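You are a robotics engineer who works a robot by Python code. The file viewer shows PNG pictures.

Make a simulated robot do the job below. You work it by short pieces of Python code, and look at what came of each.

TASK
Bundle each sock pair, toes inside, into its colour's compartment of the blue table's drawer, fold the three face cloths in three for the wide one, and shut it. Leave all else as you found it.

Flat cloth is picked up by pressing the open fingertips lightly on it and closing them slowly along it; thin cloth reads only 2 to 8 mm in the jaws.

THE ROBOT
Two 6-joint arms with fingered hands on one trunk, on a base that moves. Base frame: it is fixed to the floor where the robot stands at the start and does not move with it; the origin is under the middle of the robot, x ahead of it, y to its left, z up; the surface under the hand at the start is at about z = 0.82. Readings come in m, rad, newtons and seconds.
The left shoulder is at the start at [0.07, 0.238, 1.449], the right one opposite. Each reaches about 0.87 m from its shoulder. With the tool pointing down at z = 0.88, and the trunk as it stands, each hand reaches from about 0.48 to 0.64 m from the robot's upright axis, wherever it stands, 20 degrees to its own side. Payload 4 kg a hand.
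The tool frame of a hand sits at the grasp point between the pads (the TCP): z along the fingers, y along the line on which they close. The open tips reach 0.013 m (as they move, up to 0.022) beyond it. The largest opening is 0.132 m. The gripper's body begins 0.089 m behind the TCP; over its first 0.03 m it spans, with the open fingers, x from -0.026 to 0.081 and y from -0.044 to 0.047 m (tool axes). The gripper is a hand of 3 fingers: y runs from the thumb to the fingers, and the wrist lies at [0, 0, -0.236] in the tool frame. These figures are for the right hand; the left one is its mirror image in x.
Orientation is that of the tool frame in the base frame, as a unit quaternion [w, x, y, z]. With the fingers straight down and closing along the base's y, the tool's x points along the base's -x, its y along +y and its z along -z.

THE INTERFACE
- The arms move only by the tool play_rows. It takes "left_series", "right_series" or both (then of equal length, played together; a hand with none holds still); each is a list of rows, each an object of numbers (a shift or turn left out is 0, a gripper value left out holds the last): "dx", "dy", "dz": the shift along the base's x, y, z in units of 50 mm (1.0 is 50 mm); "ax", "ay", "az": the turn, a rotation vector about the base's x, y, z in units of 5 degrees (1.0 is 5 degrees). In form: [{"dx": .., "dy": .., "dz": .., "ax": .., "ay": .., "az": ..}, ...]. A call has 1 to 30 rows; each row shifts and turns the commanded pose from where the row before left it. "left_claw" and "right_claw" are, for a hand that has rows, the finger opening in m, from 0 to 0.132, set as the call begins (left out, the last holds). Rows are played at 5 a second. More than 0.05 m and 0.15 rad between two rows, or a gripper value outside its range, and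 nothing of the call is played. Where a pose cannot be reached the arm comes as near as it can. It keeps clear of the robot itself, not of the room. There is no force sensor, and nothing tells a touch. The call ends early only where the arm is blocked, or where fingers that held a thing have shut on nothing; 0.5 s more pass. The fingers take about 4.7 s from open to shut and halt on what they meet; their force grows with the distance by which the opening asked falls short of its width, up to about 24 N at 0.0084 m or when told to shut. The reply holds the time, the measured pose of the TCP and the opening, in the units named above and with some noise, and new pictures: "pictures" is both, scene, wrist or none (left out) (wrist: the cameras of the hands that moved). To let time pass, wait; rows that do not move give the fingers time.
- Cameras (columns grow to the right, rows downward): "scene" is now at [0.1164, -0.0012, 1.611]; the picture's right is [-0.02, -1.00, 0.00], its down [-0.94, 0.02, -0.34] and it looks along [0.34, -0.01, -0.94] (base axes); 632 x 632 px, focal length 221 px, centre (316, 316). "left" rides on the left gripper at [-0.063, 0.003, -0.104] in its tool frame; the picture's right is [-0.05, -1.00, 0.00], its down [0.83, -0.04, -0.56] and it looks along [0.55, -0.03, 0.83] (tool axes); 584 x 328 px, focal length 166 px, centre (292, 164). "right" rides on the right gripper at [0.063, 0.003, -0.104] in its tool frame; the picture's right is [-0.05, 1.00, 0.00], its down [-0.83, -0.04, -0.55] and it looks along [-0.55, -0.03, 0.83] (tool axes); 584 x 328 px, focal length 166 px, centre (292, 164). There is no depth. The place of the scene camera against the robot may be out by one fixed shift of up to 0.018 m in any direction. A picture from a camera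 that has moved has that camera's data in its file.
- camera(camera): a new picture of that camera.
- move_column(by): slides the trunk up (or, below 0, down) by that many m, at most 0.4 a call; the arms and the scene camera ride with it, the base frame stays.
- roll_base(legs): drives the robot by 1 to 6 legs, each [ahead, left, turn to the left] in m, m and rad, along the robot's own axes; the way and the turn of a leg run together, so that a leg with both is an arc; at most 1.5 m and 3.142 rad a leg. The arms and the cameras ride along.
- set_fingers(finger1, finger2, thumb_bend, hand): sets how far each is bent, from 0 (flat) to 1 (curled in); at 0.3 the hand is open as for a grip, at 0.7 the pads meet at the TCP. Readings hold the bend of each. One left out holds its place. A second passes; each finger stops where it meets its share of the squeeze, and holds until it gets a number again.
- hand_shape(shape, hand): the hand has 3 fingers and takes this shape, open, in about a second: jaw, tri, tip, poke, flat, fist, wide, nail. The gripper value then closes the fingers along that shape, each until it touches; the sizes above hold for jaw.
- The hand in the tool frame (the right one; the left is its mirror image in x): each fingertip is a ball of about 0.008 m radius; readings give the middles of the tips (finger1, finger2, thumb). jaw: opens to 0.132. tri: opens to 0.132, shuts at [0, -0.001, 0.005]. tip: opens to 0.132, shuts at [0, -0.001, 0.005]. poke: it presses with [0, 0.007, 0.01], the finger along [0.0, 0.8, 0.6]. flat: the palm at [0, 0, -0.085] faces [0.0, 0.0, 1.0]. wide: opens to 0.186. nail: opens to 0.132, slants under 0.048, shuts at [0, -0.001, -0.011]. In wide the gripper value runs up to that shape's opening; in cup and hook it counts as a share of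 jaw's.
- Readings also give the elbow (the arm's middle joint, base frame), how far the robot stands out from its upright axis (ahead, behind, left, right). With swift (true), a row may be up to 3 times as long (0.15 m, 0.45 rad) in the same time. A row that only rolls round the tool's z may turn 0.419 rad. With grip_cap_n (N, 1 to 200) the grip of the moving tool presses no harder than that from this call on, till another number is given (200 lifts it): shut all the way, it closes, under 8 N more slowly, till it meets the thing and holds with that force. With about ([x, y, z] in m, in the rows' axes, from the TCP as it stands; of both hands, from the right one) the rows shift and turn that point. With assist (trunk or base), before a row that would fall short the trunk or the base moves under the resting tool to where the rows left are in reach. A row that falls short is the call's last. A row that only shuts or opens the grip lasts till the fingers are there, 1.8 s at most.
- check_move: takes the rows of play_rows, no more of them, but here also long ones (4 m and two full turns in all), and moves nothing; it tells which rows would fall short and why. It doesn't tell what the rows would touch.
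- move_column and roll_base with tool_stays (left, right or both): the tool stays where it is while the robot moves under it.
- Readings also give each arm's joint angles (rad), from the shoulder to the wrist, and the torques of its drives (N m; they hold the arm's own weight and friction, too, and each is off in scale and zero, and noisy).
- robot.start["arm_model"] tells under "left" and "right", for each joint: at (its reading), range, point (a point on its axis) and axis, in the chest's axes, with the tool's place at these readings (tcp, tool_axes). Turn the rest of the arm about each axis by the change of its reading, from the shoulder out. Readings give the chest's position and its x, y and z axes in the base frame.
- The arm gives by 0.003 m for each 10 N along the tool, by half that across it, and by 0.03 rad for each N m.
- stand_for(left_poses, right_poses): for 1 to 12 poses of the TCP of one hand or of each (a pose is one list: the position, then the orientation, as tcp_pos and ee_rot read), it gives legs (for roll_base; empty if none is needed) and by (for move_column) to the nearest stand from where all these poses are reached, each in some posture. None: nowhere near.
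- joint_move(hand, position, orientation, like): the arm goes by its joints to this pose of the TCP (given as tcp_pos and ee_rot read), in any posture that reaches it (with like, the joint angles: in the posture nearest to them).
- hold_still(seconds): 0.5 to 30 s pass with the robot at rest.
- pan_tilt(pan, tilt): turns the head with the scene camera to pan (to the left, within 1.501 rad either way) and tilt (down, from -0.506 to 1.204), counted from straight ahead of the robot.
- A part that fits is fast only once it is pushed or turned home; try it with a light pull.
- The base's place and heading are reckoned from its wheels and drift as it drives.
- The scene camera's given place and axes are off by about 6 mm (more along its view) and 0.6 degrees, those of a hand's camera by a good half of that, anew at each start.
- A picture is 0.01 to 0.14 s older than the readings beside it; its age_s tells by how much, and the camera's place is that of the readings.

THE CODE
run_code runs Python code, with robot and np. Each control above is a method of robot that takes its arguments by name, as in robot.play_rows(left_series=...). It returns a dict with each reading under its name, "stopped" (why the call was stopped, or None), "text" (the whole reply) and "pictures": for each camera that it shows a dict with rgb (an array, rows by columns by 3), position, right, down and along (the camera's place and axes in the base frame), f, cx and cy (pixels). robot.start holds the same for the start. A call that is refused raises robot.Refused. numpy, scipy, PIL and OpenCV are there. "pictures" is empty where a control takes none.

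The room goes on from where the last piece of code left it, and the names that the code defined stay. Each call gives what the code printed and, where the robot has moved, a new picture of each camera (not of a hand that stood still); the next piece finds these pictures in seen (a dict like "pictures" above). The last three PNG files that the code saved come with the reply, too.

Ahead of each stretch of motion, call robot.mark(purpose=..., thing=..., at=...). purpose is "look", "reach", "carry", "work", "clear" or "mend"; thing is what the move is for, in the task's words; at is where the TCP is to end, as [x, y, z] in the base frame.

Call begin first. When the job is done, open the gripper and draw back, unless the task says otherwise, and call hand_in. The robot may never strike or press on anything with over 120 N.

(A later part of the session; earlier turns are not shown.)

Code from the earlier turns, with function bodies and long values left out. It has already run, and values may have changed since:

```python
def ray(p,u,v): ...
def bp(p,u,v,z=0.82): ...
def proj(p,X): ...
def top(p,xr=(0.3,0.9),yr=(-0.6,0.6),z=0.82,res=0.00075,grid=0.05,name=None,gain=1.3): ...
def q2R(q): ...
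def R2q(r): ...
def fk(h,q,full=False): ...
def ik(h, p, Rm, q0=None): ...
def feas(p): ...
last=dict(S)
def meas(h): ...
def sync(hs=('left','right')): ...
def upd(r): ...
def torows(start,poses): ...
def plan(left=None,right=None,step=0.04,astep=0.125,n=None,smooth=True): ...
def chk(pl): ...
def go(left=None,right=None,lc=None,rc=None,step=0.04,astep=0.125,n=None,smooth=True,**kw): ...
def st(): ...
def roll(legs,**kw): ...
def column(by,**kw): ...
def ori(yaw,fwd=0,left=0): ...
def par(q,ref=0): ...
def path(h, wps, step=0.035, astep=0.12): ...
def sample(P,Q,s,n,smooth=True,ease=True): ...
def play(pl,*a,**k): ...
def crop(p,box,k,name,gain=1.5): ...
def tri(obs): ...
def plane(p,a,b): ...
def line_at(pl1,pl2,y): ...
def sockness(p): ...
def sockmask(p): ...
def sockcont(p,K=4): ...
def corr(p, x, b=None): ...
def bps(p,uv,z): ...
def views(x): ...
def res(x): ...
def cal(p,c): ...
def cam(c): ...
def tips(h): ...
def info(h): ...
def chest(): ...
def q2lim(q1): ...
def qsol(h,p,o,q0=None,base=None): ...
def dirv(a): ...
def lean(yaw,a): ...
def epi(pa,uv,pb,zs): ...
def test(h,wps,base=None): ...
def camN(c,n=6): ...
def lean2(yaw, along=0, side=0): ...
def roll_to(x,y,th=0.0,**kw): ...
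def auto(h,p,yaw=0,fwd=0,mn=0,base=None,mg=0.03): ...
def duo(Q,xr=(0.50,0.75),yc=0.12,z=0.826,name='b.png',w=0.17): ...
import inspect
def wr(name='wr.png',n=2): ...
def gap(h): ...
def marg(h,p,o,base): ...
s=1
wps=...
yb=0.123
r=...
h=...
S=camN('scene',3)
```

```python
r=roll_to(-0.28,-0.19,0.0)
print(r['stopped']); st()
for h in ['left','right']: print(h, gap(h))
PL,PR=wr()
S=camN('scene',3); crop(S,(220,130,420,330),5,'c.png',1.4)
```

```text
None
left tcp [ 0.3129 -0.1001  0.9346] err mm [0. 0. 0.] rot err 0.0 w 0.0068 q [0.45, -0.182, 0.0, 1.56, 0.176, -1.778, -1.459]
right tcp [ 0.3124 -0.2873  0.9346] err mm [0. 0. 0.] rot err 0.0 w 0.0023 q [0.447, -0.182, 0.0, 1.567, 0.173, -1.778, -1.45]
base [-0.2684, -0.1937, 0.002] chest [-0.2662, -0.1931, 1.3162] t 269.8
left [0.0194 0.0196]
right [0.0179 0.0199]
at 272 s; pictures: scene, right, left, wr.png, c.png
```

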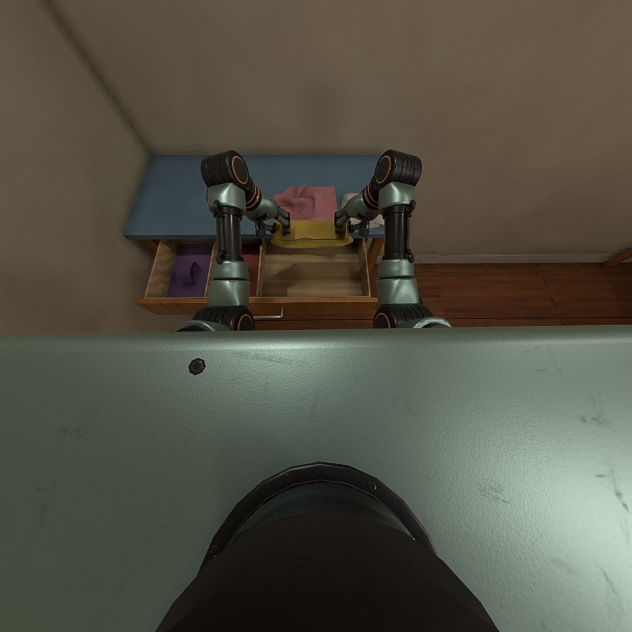

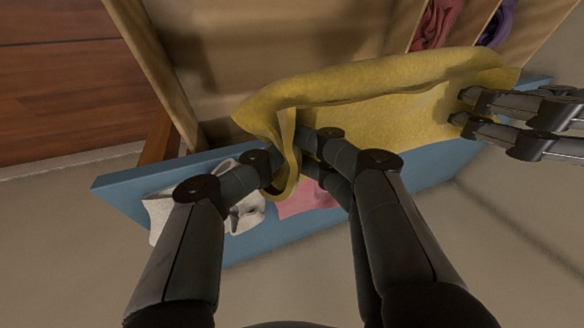

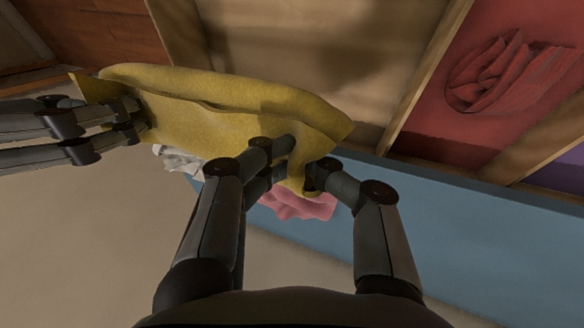

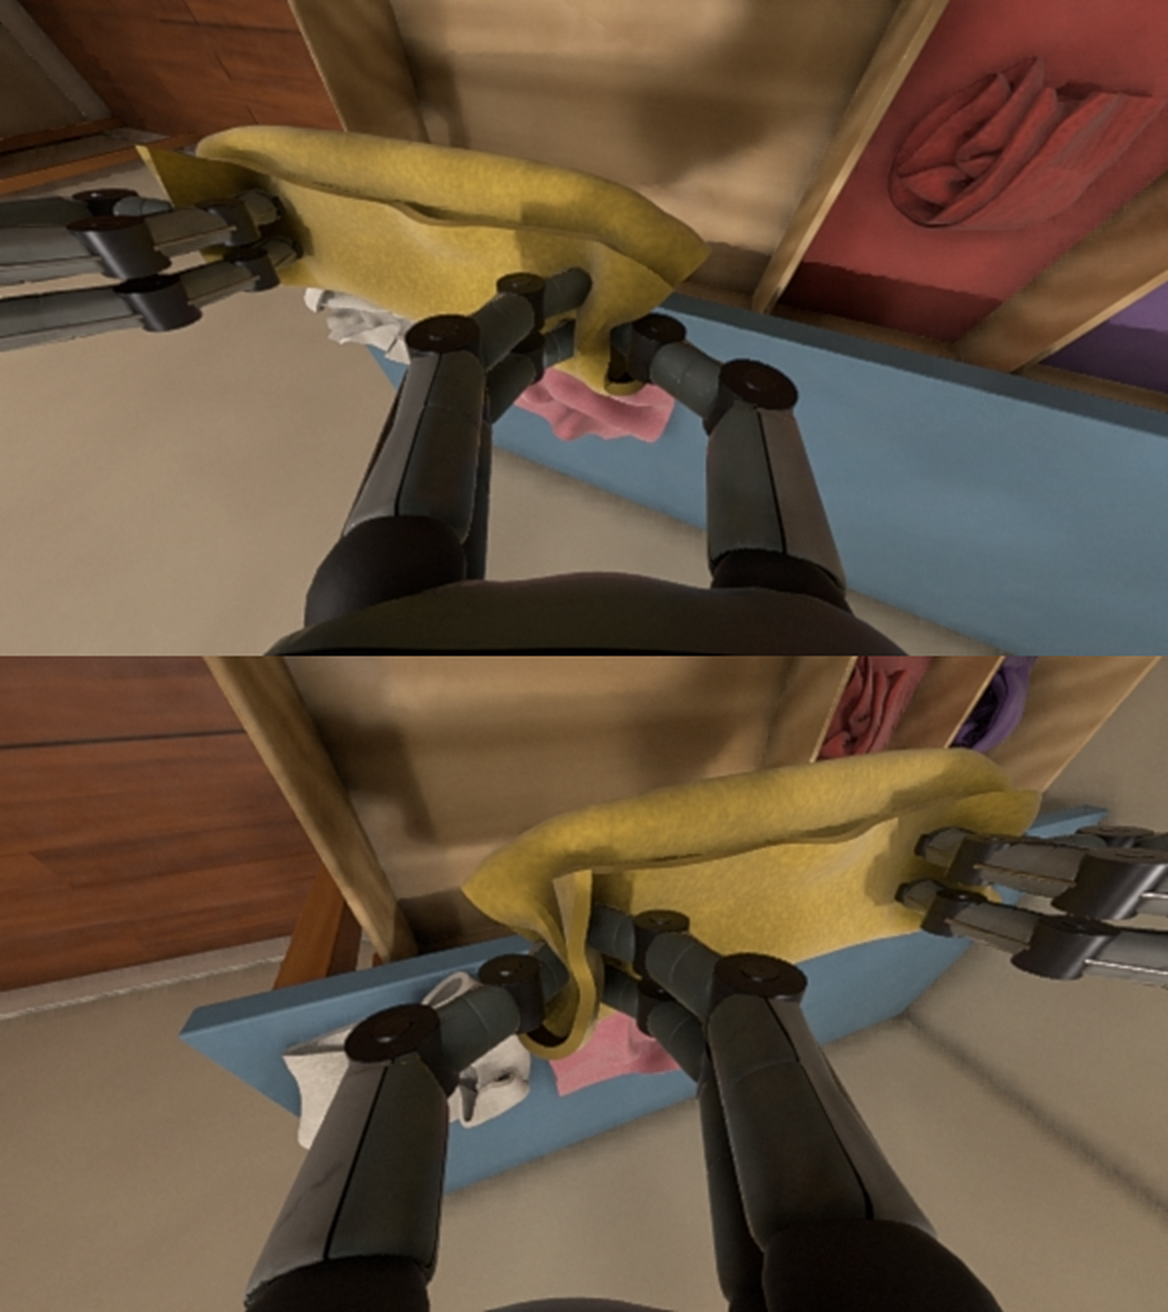

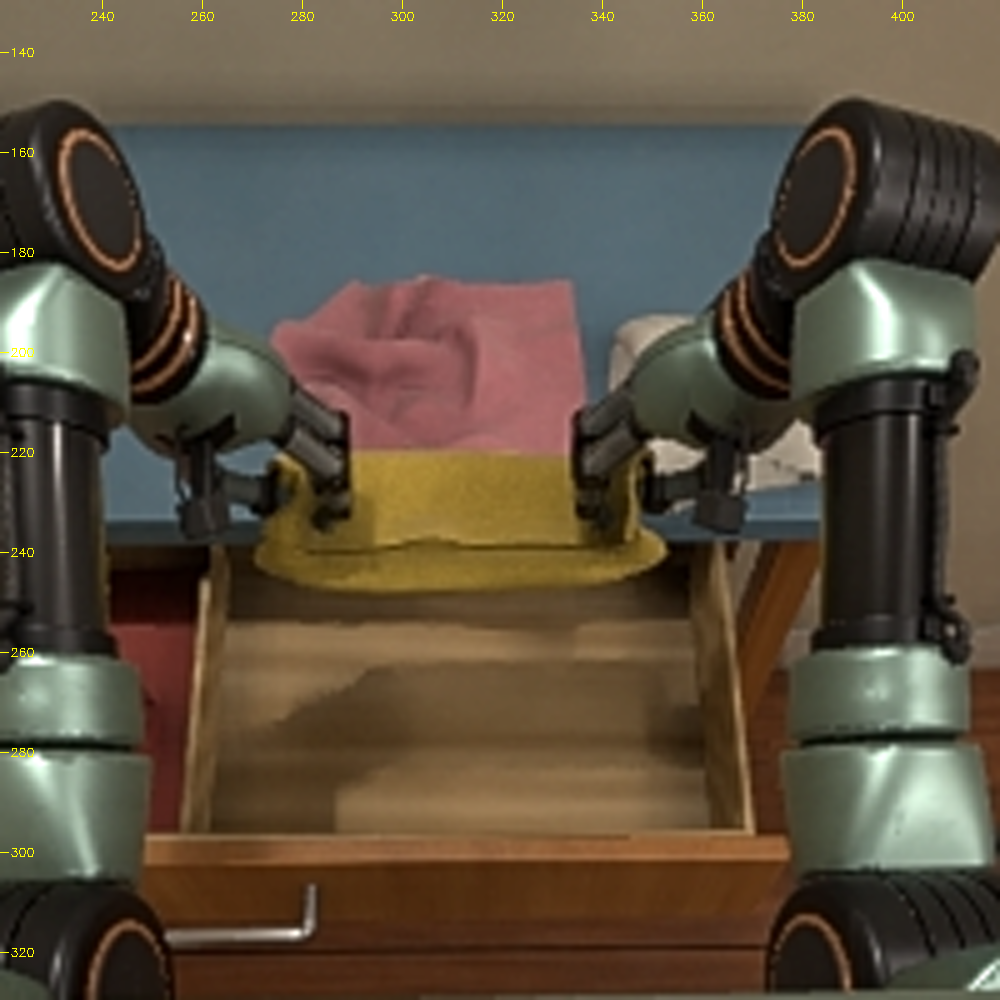

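```python
def px(c,x0,y0,k): return (x0+c[0]/k-0.5+0.0, y0+c[1]/k-0.5)
for nm,c,z in [('div top near',(185,832),0.785),('div top far',(207,582),0.785),('right wall top near',(752,832),0.785),('right wall top far',(718,548),0.785),
               ('table edge top',(150,521),0.8205),('table edge top R',(780,520),0.8205),('table edge bottom',(780,541),0.795),('front panel inner top',(470,835),0.785)]:
    u,v=px(c,220,130,5); print(nm,np.round(bp(S,u,v,z),4))
# left wrist view
for nm,c,z in [('L: divider floor at back',(780,268),0.688),('L: divider top far end',(762,312),0.785),('L: red floor back right',(778,303),0.688),('L: red floor back left',(958,345),0.688)]:
    print(nm,np.round(bp(PL,c[0]/2-0.5,c[1]/2-0.5,z),4))
top(S,(0.1,0.7),(-0.55,0.15),0.785,0.0007,0.05,'top.png',1.3)
```

```text
div top near [0.1627 0.0001 0.785 ]
div top far [ 0.3693 -0.0016  0.785 ]
right wall top near [ 0.1553 -0.3889  0.785 ]
right wall top far [ 0.3936 -0.3881  0.785 ]
table edge top [0.396  0.0333 0.8205]
table edge top R [ 0.3888 -0.4258  0.8205]
table edge bottom [ 0.3911 -0.4326  0.795 ]
front panel inner top [ 0.1567 -0.1952  0.785 ]
L: divider floor at back [0.4194 0.0171 0.688 ]
L: divider top far end [ 0.405  -0.0052  0.785 ]
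L: red floor back right [0.4614 0.0318 0.688 ]
L: red floor back left [0.4634 0.1962 0.688 ]
at 272 s; pictures: top.png
```

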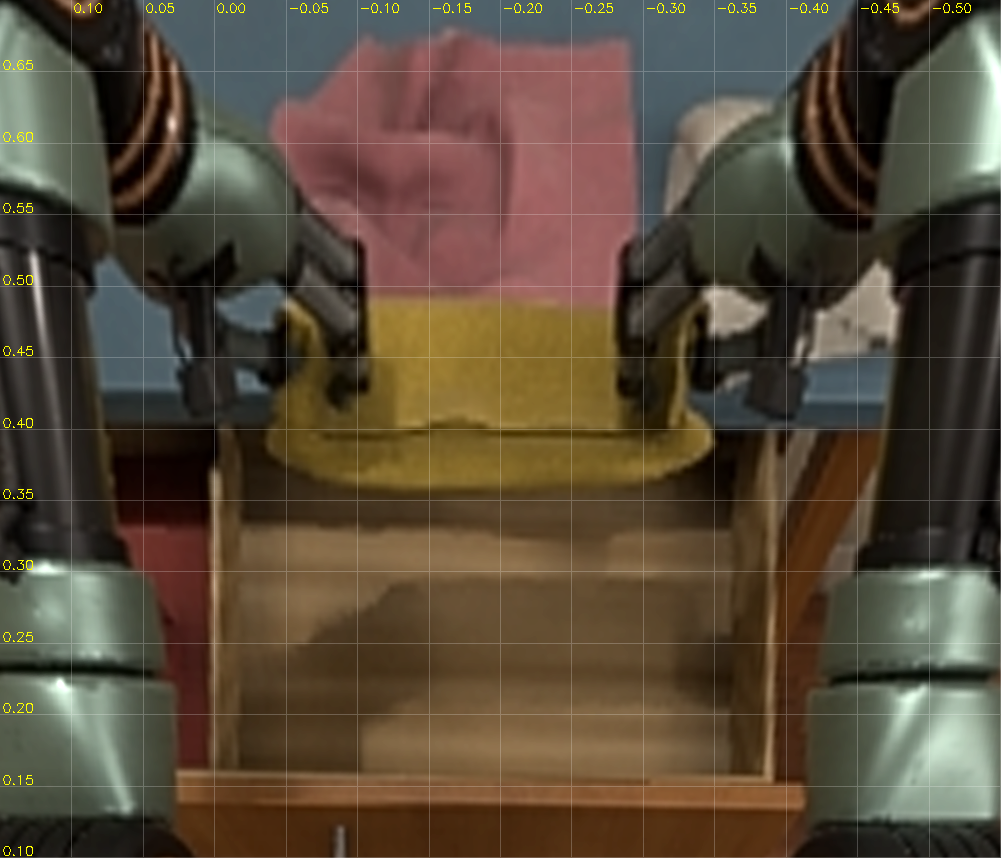

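```python
YC=-0.194
def pair(wps,yc):
    Lw=[((x,yc+d,z),(-90,f,-i)) for x,d,z,f,i in wps]
    Rw=[((x,yc-d,z),(90,f,i)) for x,d,z,f,i in wps]
    return dict(left=Lw,right=Rw)
wps=[(0.305,0.094,0.86,14,21),(0.308,0.094,0.80,20,21),(0.332,0.094,0.76,29,19),(0.372,0.094,0.742,35,16)]
b=last['robot x, y, heading']; print(b)
for x,d,z,f,i in wps+[(0.39,0.094,0.722,35,14),(0.39,0.108,0.722,35,9)]:
    print(marg('left',(x,YC+d,z),(-90,f,-i),None),marg('right',(x,YC-d,z),(90,f,i),None))
print(chk(plan(**pair(wps,YC),step=0.03)))
```

```text
[-0.2684, -0.1937, 0.002]
(0.013, 1.46, -1.55, 0.0) (0.023, 1.46, -1.55, 0.0)
(0.01, 1.36, -1.27, 0.0) (0.02, 1.36, -1.27, 0.0)
(0.01, 1.2, -0.95, 0.0) (0.01, 1.2, -0.96, 0.0)
(0.016, 0.96, -0.71, 0.0) (0.016, 0.96, -0.71, 0.0)
(0.054, 0.7, -0.57, 0.0) (0.064, 0.7, -0.58, 0.0)
(0.04, 0.73, -0.59, 0.0) (0.05, 0.73, -0.59, 0.0)
True
at 272 s; pictures: scene
```

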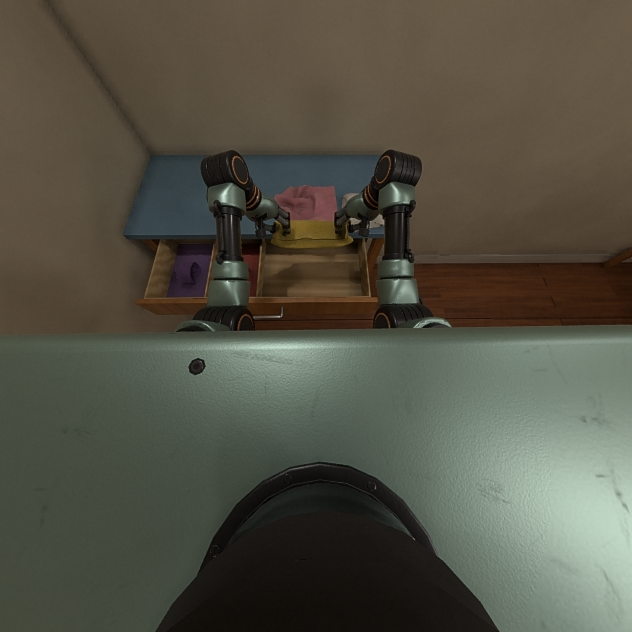

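```python
r=go(**pair(wps,YC),step=0.03)
print(r['stopped']); st()
for h in ['left','right']: print(h, gap(h))
PL,PR=wr()
S=camN('scene',3); crop(S,(220,160,420,330),5,'c.png',1.4)
```

```text
None
left tcp [ 0.3709 -0.1007  0.7415] err mm [-1.1 -0.7 -0.5] rot err 0.005 w 0.0072 q [0.351, -0.161, 0.0, 0.981, 0.168, -0.721, -1.653]
right tcp [ 0.3711 -0.2876  0.7417] err mm [-0.9  0.4 -0.3] rot err 0.005 w 0.0023 q [0.349, -0.157, 0.0, 0.983, 0.173, -0.721, -1.66]
base [-0.2684, -0.1938, 0.002] chest [-0.2668, -0.193, 1.3162] t 274.2
left [0.0179 0.0196]
right [0.0172 0.0199]
at 274 s; pictures: scene, right, left, wr.png, c.png
```

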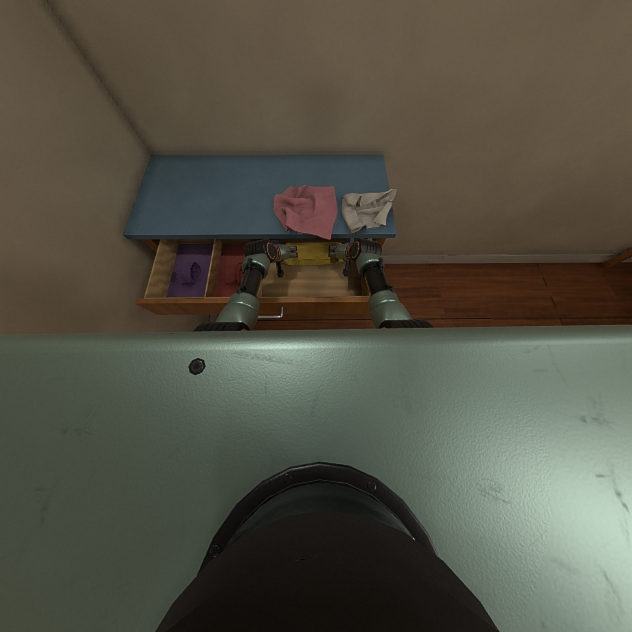

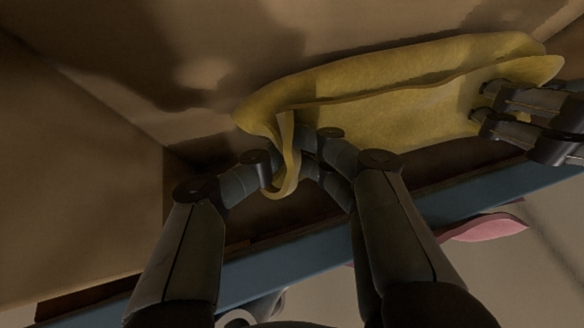

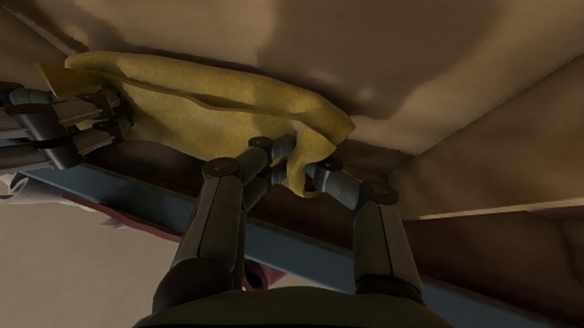

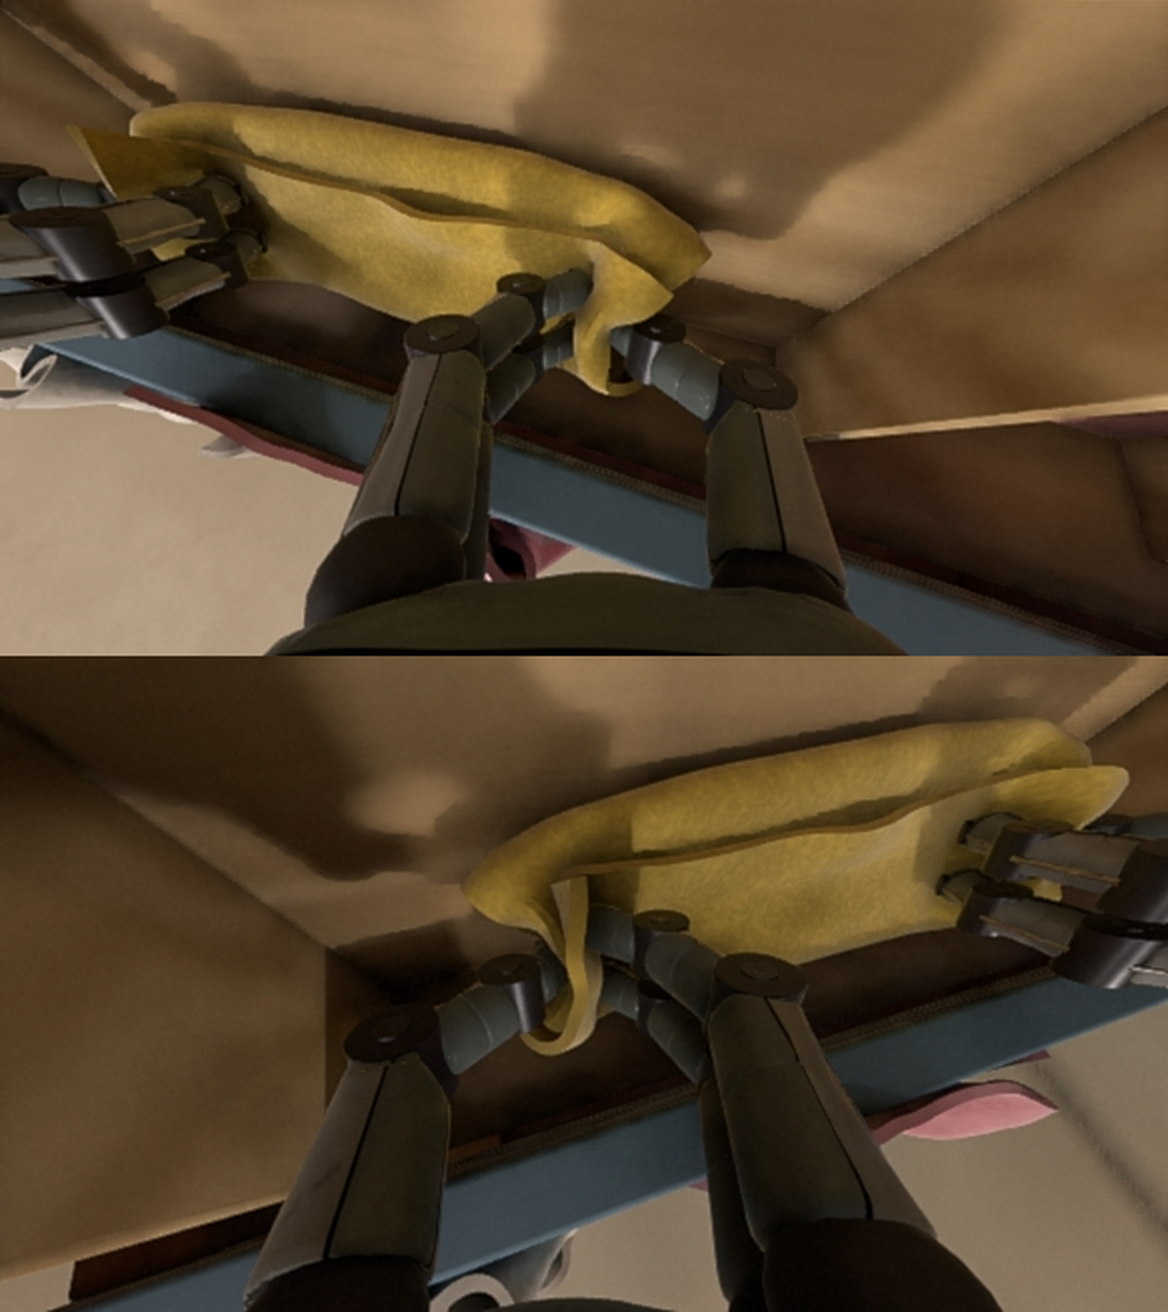

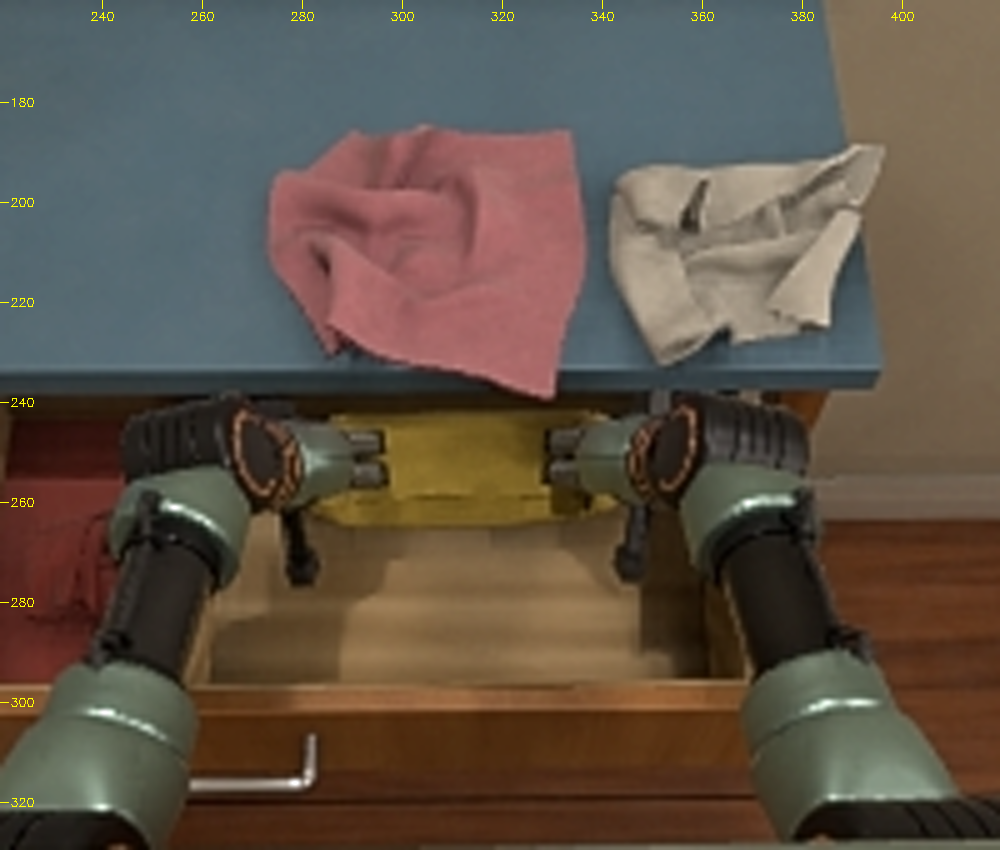

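```python
print('L back corner',np.round(bp(PL,778/2-.5,350/2-.5,0.688),4),'L floor/div line',np.round(bp(PL,1100/2-.5,148/2-.5,0.688),4))
print('R back corner',np.round(bp(PR,330/2-.5,(948-656)/2-.5,0.688),4),'R floor/wall line',np.round(bp(PR,100/2-.5,(780-656)/2-.5,0.688),4))
for z in [0.69,0.70,0.71,0.72]:
    print(z,'S',np.round(bp(S,220+470/5-.5,160+524/5-.5,z),4),'L',np.round(bp(PL,400/2-.5,127/2-.5,z),4),'R',np.round(bp(PR,800/2-.5,(748-656)/2-.5,z),4))
for z in [0.74,0.75,0.76,0.77]:
    print(z,'far S',np.round(bp(S,220+470/5-.5,160+410/5-.5,z),4),'L',np.round(bp(PL,350/2-.5,295/2-.5,z),4),'R',np.round(bp(PR,850/2-.5,(945-656)/2-.5,z),4))
# table underside edge
for z in [0.785,0.795,0.8]:
    print('under',z,np.round(bp(PL,600/2-.5,476/2-.5,z),4),np.round(bp(PR,560/2-.5,(1146-656)/2-.5,z),4))
print('top',np.round(bp(PL,600/2-.5,551/2-.5,0.8205),4),np.round(bp(PR,560/2-.5,(1225-656)/2-.5,0.8205),4))
```

```text
L back corner [0.4679 0.0097 0.688 ] L floor/div line [0.3166 0.0103 0.688 ]
R back corner [ 0.398  -0.3886  0.688 ] R floor/wall line [ 0.3199 -0.3876  0.688 ]
0.69 S [ 0.3476 -0.198   0.69  ] L [ 0.3483 -0.198   0.69  ] R [ 0.3411 -0.192   0.69  ]
0.7 S [ 0.341 -0.198  0.7  ] L [ 0.339  -0.1865  0.7   ] R [ 0.333 -0.204  0.7  ]
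0.71 S [ 0.3344 -0.1979  0.71  ] L [ 0.3296 -0.175   0.71  ] R [ 0.325 -0.216  0.71 ]
0.72 S [ 0.3279 -0.1978  0.72  ] L [ 0.3202 -0.1635  0.72  ] R [ 0.3169 -0.228   0.72  ]
0.74 far S [ 0.4219 -0.1996  0.74  ] L [ 0.44   -0.2647  0.74  ] R [ 0.4429 -0.1097  0.74  ]
0.75 far S [ 0.4138 -0.1995  0.75  ] L [ 0.4027 -0.2281  0.75  ] R [ 0.404  -0.1526  0.75  ]
0.76 far S [ 0.4058 -0.1995  0.76  ] L [ 0.3653 -0.1915  0.76  ] R [ 0.3651 -0.1954  0.76  ]
0.77 far S [ 0.3978 -0.1994  0.77  ] L [ 0.328  -0.1549  0.77  ] R [ 0.3262 -0.2383  0.77  ]
under 0.785 [ 0.0963 -0.0856  0.785 ] [ 0.2452 -0.3062  0.785 ]
under 0.795 [ 0.4486 -0.081   0.795 ] [ 0.4206 -0.3143  0.795 ]
under 0.8 [ 0.6248 -0.0788  0.8   ] [ 0.5083 -0.3183  0.8   ]
top [ 0.4129 -0.0738  0.8205] [ 0.4141 -0.3212  0.8205]
at 274 s; pictures: none, as the robot has not moved
```

```python
r=go(**pair([(0.390,0.094,0.738,35,15),(0.396,0.094,0.724,34,14)],YC),step=0.015)
print(r['stopped']); st()
robot.mark(purpose='clear',thing='yellow face cloth',at=[0.396,YC+0.11,0.727])
r=go(**pair([(0.396,0.110,0.726,34,9)],YC),lc=0.042,rc=0.042,n=7,smooth=False)
print(r['stopped']); st()
PL,PR=wr()
S=camN('scene',3); crop(S,(220,160,420,330),5,'c.png',1.4)
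```

```text
None
left tcp [ 0.3963 -0.1013  0.7227] err mm [ 0.3 -1.3 -1.3] rot err 0.006 w 0.0072 q [0.51, -0.157, 0.0, 0.682, 0.138, -0.586, -1.63]
right tcp [ 0.3958 -0.2872  0.7224] err mm [-0.2  0.8 -1.6] rot err 0.005 w 0.0023 q [0.511, -0.154, 0.0, 0.684, 0.14, -0.593, -1.627]
base [-0.2683, -0.1938, 0.002] chest [-0.2654, -0.1932, 1.3161] t 275.4
None
left tcp [ 0.3955 -0.0843  0.7253] err mm [-0.5 -0.3 -0.7] rot err 0.007 w 0.0426 q [0.494, -0.162, 0.0, 0.733, -0.016, -0.632, -1.531]
right tcp [ 0.3957 -0.3042  0.7254] err mm [-0.3 -0.2 -0.6] rot err 0.005 w 0.0441 q [0.496, -0.161, 0.0, 0.733, -0.021, -0.634, -1.527]
base [-0.2683, -0.1938, 0.002] chest [-0.266, -0.1932, 1.3162] t 277.6
at 278 s; pictures: scene, right, left, wr.png, c.png
```

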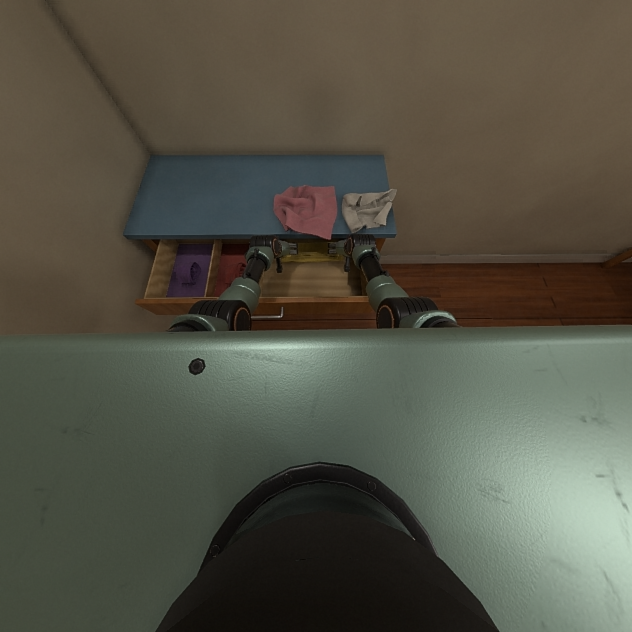

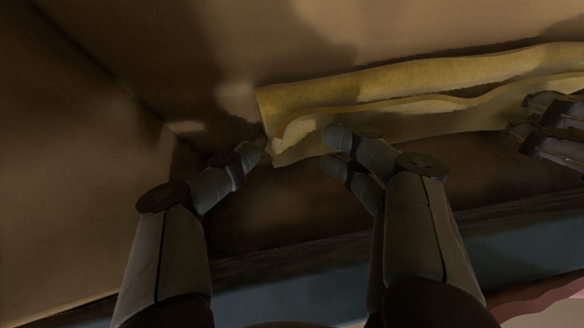

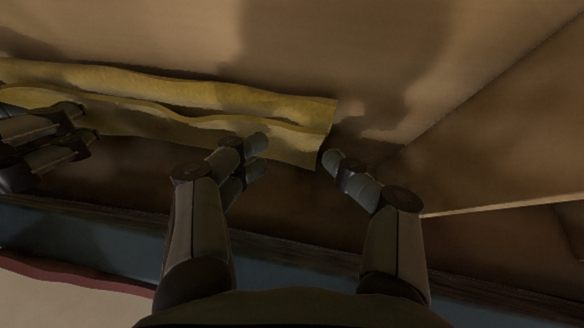

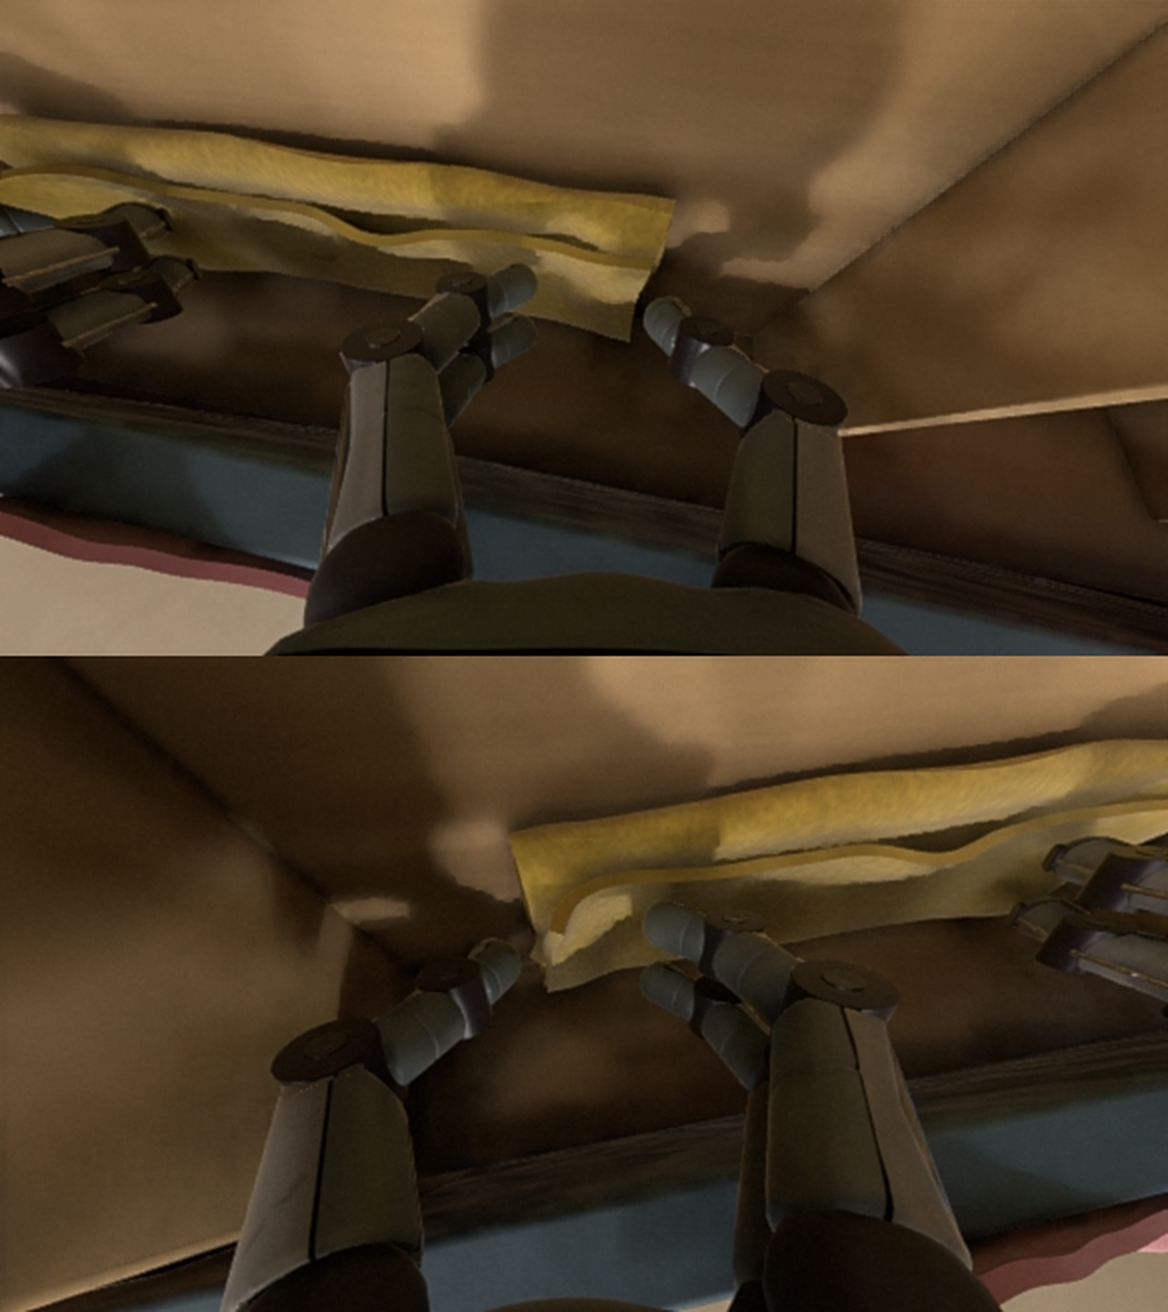

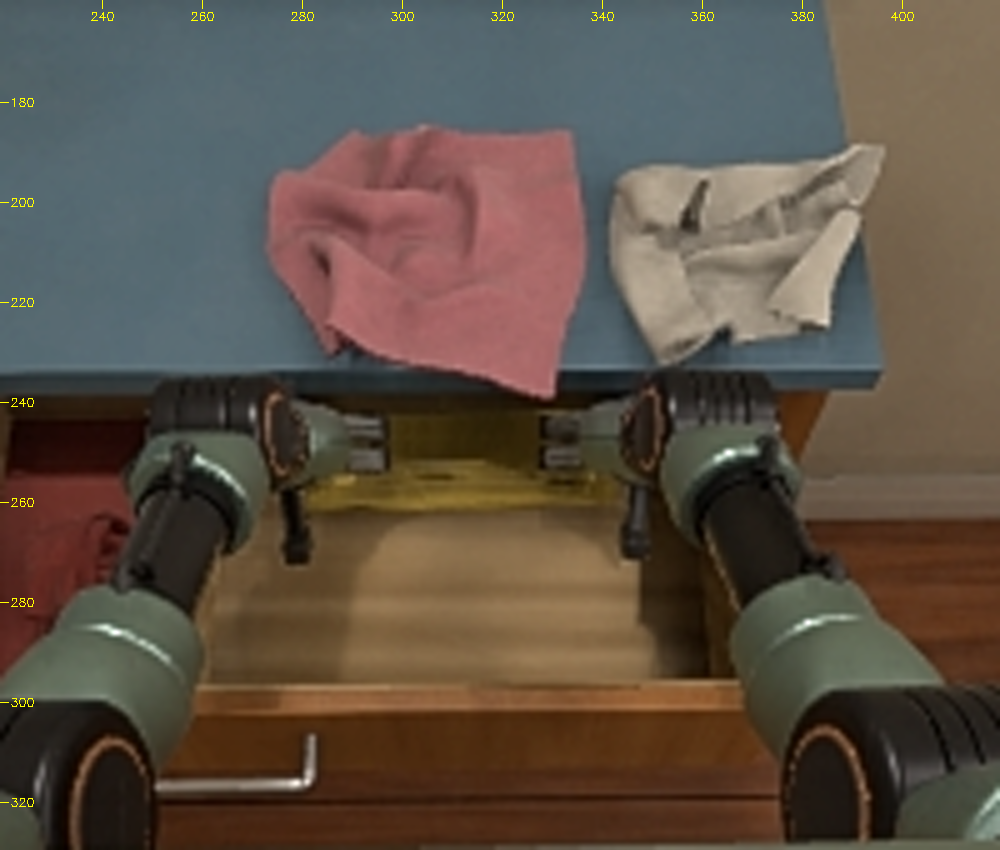

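```python
S0=camN('scene',8)
top(S0,(0.33,0.68),(-0.56,0.0),0.83,0.0005,0.05,'top.png',1.3)
b=last['robot x, y, heading']
def rel(xr,yr,z): 
    b=last['robot x, y, heading']; c,s=np.cos(b[2]),np.sin(b[2])
    return (b[0]+c*xr-s*yr,b[1]+s*xr+c*yr,z)
Lw=[((0.365,YC+0.11,0.765),(-90,30,-13)),((0.325,YC+0.11,0.84),(-75,18,-16)),((0.325,YC+0.115,0.90),(-40,8,-14)),((0.33,YC+0.118,0.95),(0,0,-12))]
Rw=[((p[0],2*YC-p[1],p[2]),(-o[0],o[1],-o[2])) for p,o in Lw]
for (p,o),(p2,o2) in zip(Lw,Rw): print(marg('left',p,o,None),marg('right',p2,o2,None))
print(chk(plan(left=Lw,right=Rw)))
```

```text
(0.016, 1.09, -0.92, 0.0) (0.016, 1.09, -0.92, 0.0)
(0.013, 1.39, -1.42, 0.0) (0.013, 1.39, -1.42, 0.0)
(0.064, 1.37, -1.73, 0.0) (0.064, 1.37, -1.73, 0.0)
(0.115, 1.25, -1.93, 0.0) (0.115, 1.25, -1.93, 0.0)
True
at 278 s; pictures: scene, top.png
```

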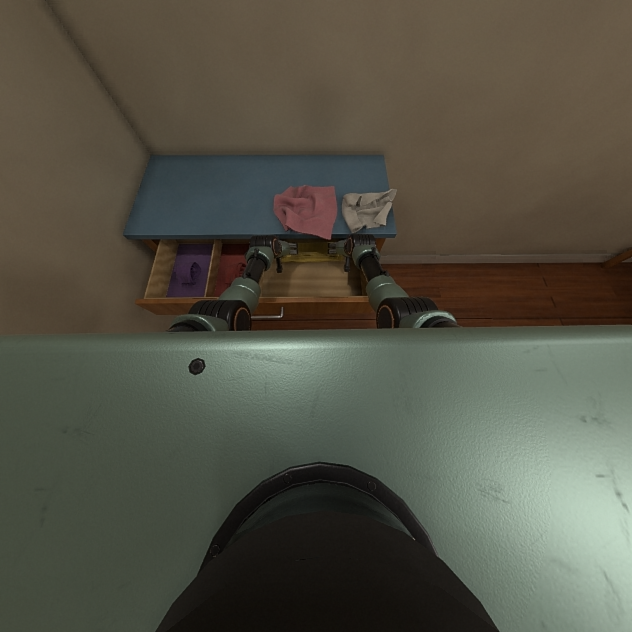

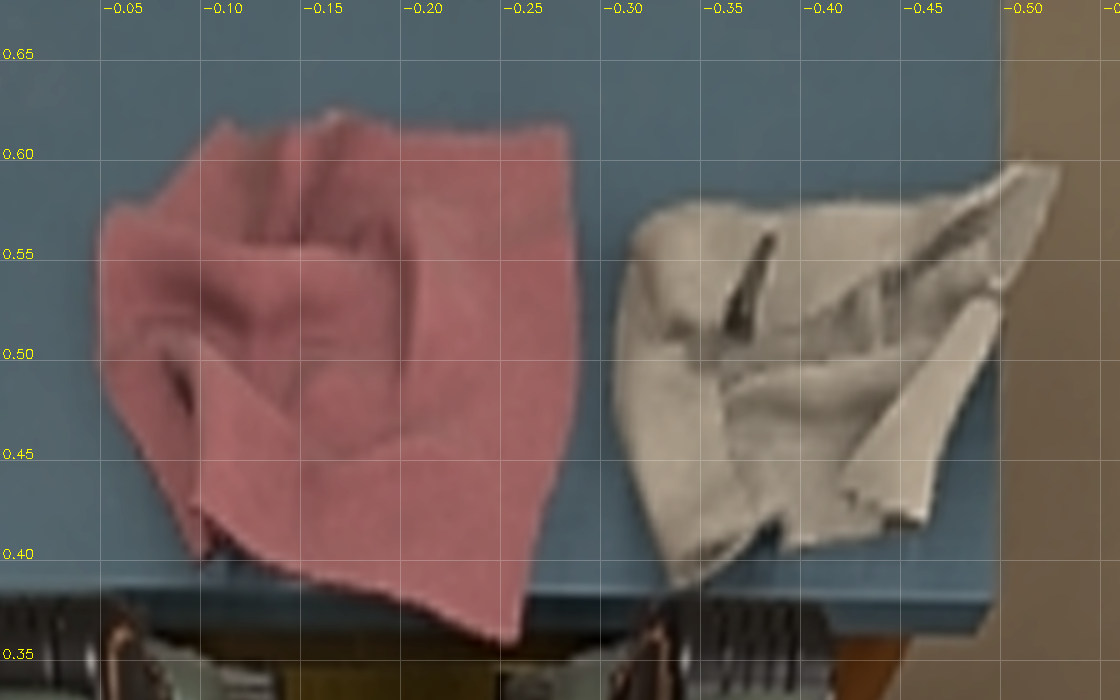

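```python
robot.mark(purpose='clear',thing='yellow face cloth',at=[0.33,YC+0.118,0.95])
r=go(left=Lw,right=Rw,lc=0.04,rc=0.04)
print(r['stopped']); st()
S1=camN('scene',5); crop(S1,(220,160,420,330),5,'c.png',1.6)
PL0,PR0=wr()
```

```text
None
left tcp [ 0.3305 -0.0753  0.9498] err mm [ 0.5  0.7 -0.2] rot err 0.005 w 0.0403 q [0.691, -0.159, 0.0, 1.264, 0.094, -1.941, 0.134]
right tcp [ 0.33   -0.3127  0.9498] err mm [ 0.  -0.7 -0.2] rot err 0.006 w 0.0391 q [0.686, -0.157, 0.0, 1.274, 0.093, -1.941, 0.138]
base [-0.2683, -0.1938, 0.002] chest [-0.2653, -0.1932, 1.3161] t 281.2
at 281 s; pictures: scene, right, left, c.png, wr.png
```

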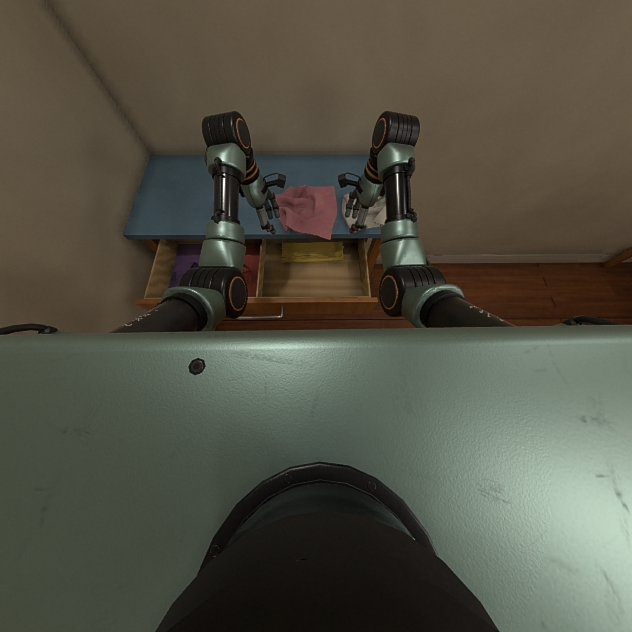

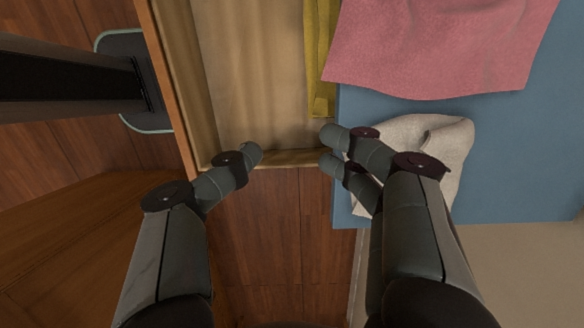

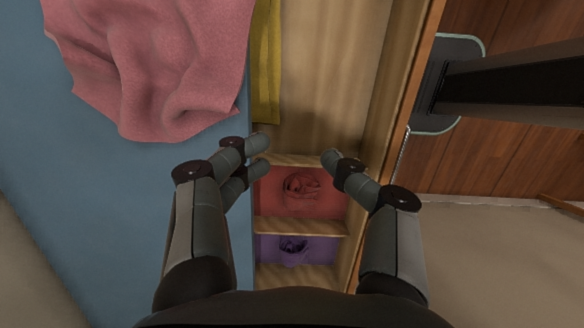

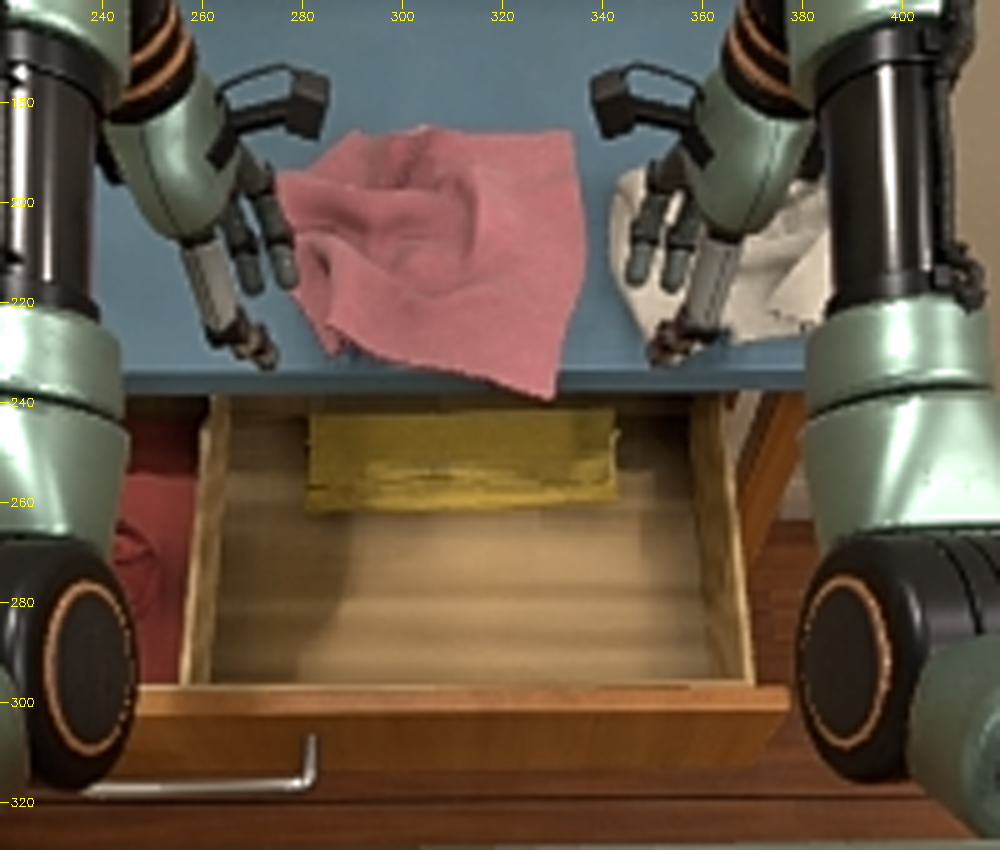

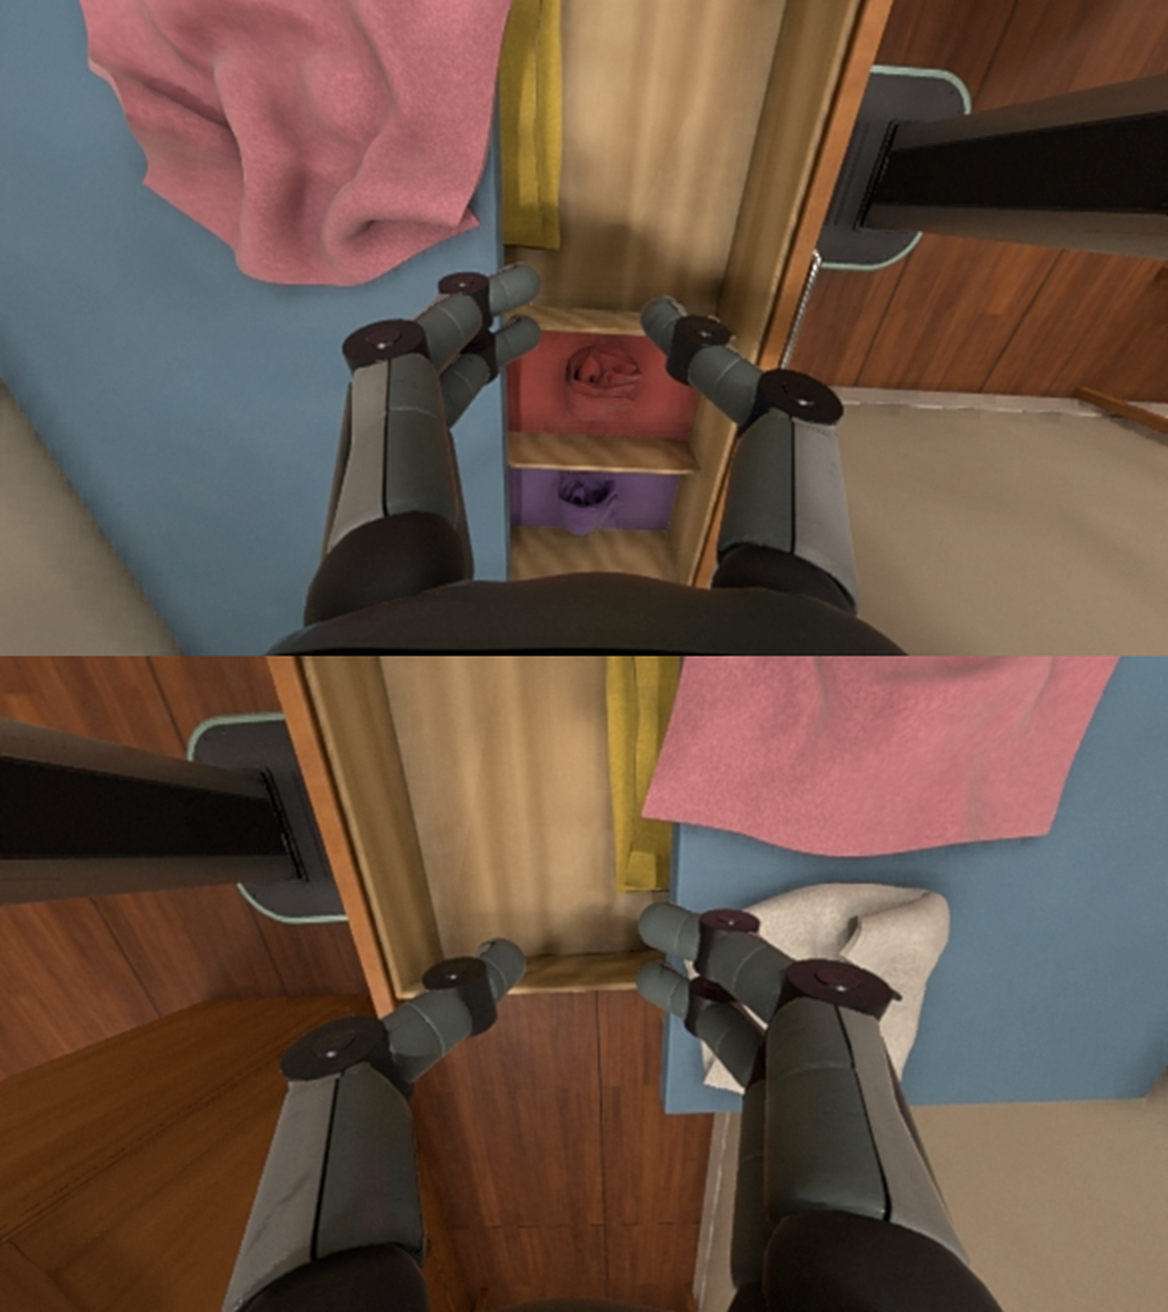

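```python
print('yellow near edge',np.round(bp(S1,220+310/5-.5,160+512/5-.5,0.695),4),np.round(bp(S1,220+615/5-.5,160+500/5-.5,0.695),4))
robot.mark(purpose='reach',thing='pink face cloth, far left corner',at=[0.59,-0.125,0.835])
r=roll_to(-0.005,-0.24,0.0)
print(r['stopped']); st()
S2=camN('scene',5); top(S2,(0.33,0.68),(-0.56,0.0),0.83,0.0005,0.05,'top.png',1.3)
PL1,PR1=wr(n=4)
```

```text
yellow near edge [ 0.3585 -0.0664  0.695 ] [ 0.3655 -0.3183  0.695 ]
None
left tcp [ 0.5953 -0.1226  0.9502] err mm [0. 0. 0.] rot err 0.0 w 0.0403 q [0.689, -0.159, 0.0, 1.267, 0.094, -1.941, 0.133]
right tcp [ 0.5949 -0.3598  0.9502] err mm [0. 0. 0.] rot err 0.0 w 0.0391 q [0.686, -0.157, 0.0, 1.276, 0.093, -1.941, 0.134]
base [-0.0053, -0.2387, -0.004] chest [-0.0004, -0.24, 1.3161] t 283.9
at 284 s; pictures: scene, right, left, top.png, wr.png
```

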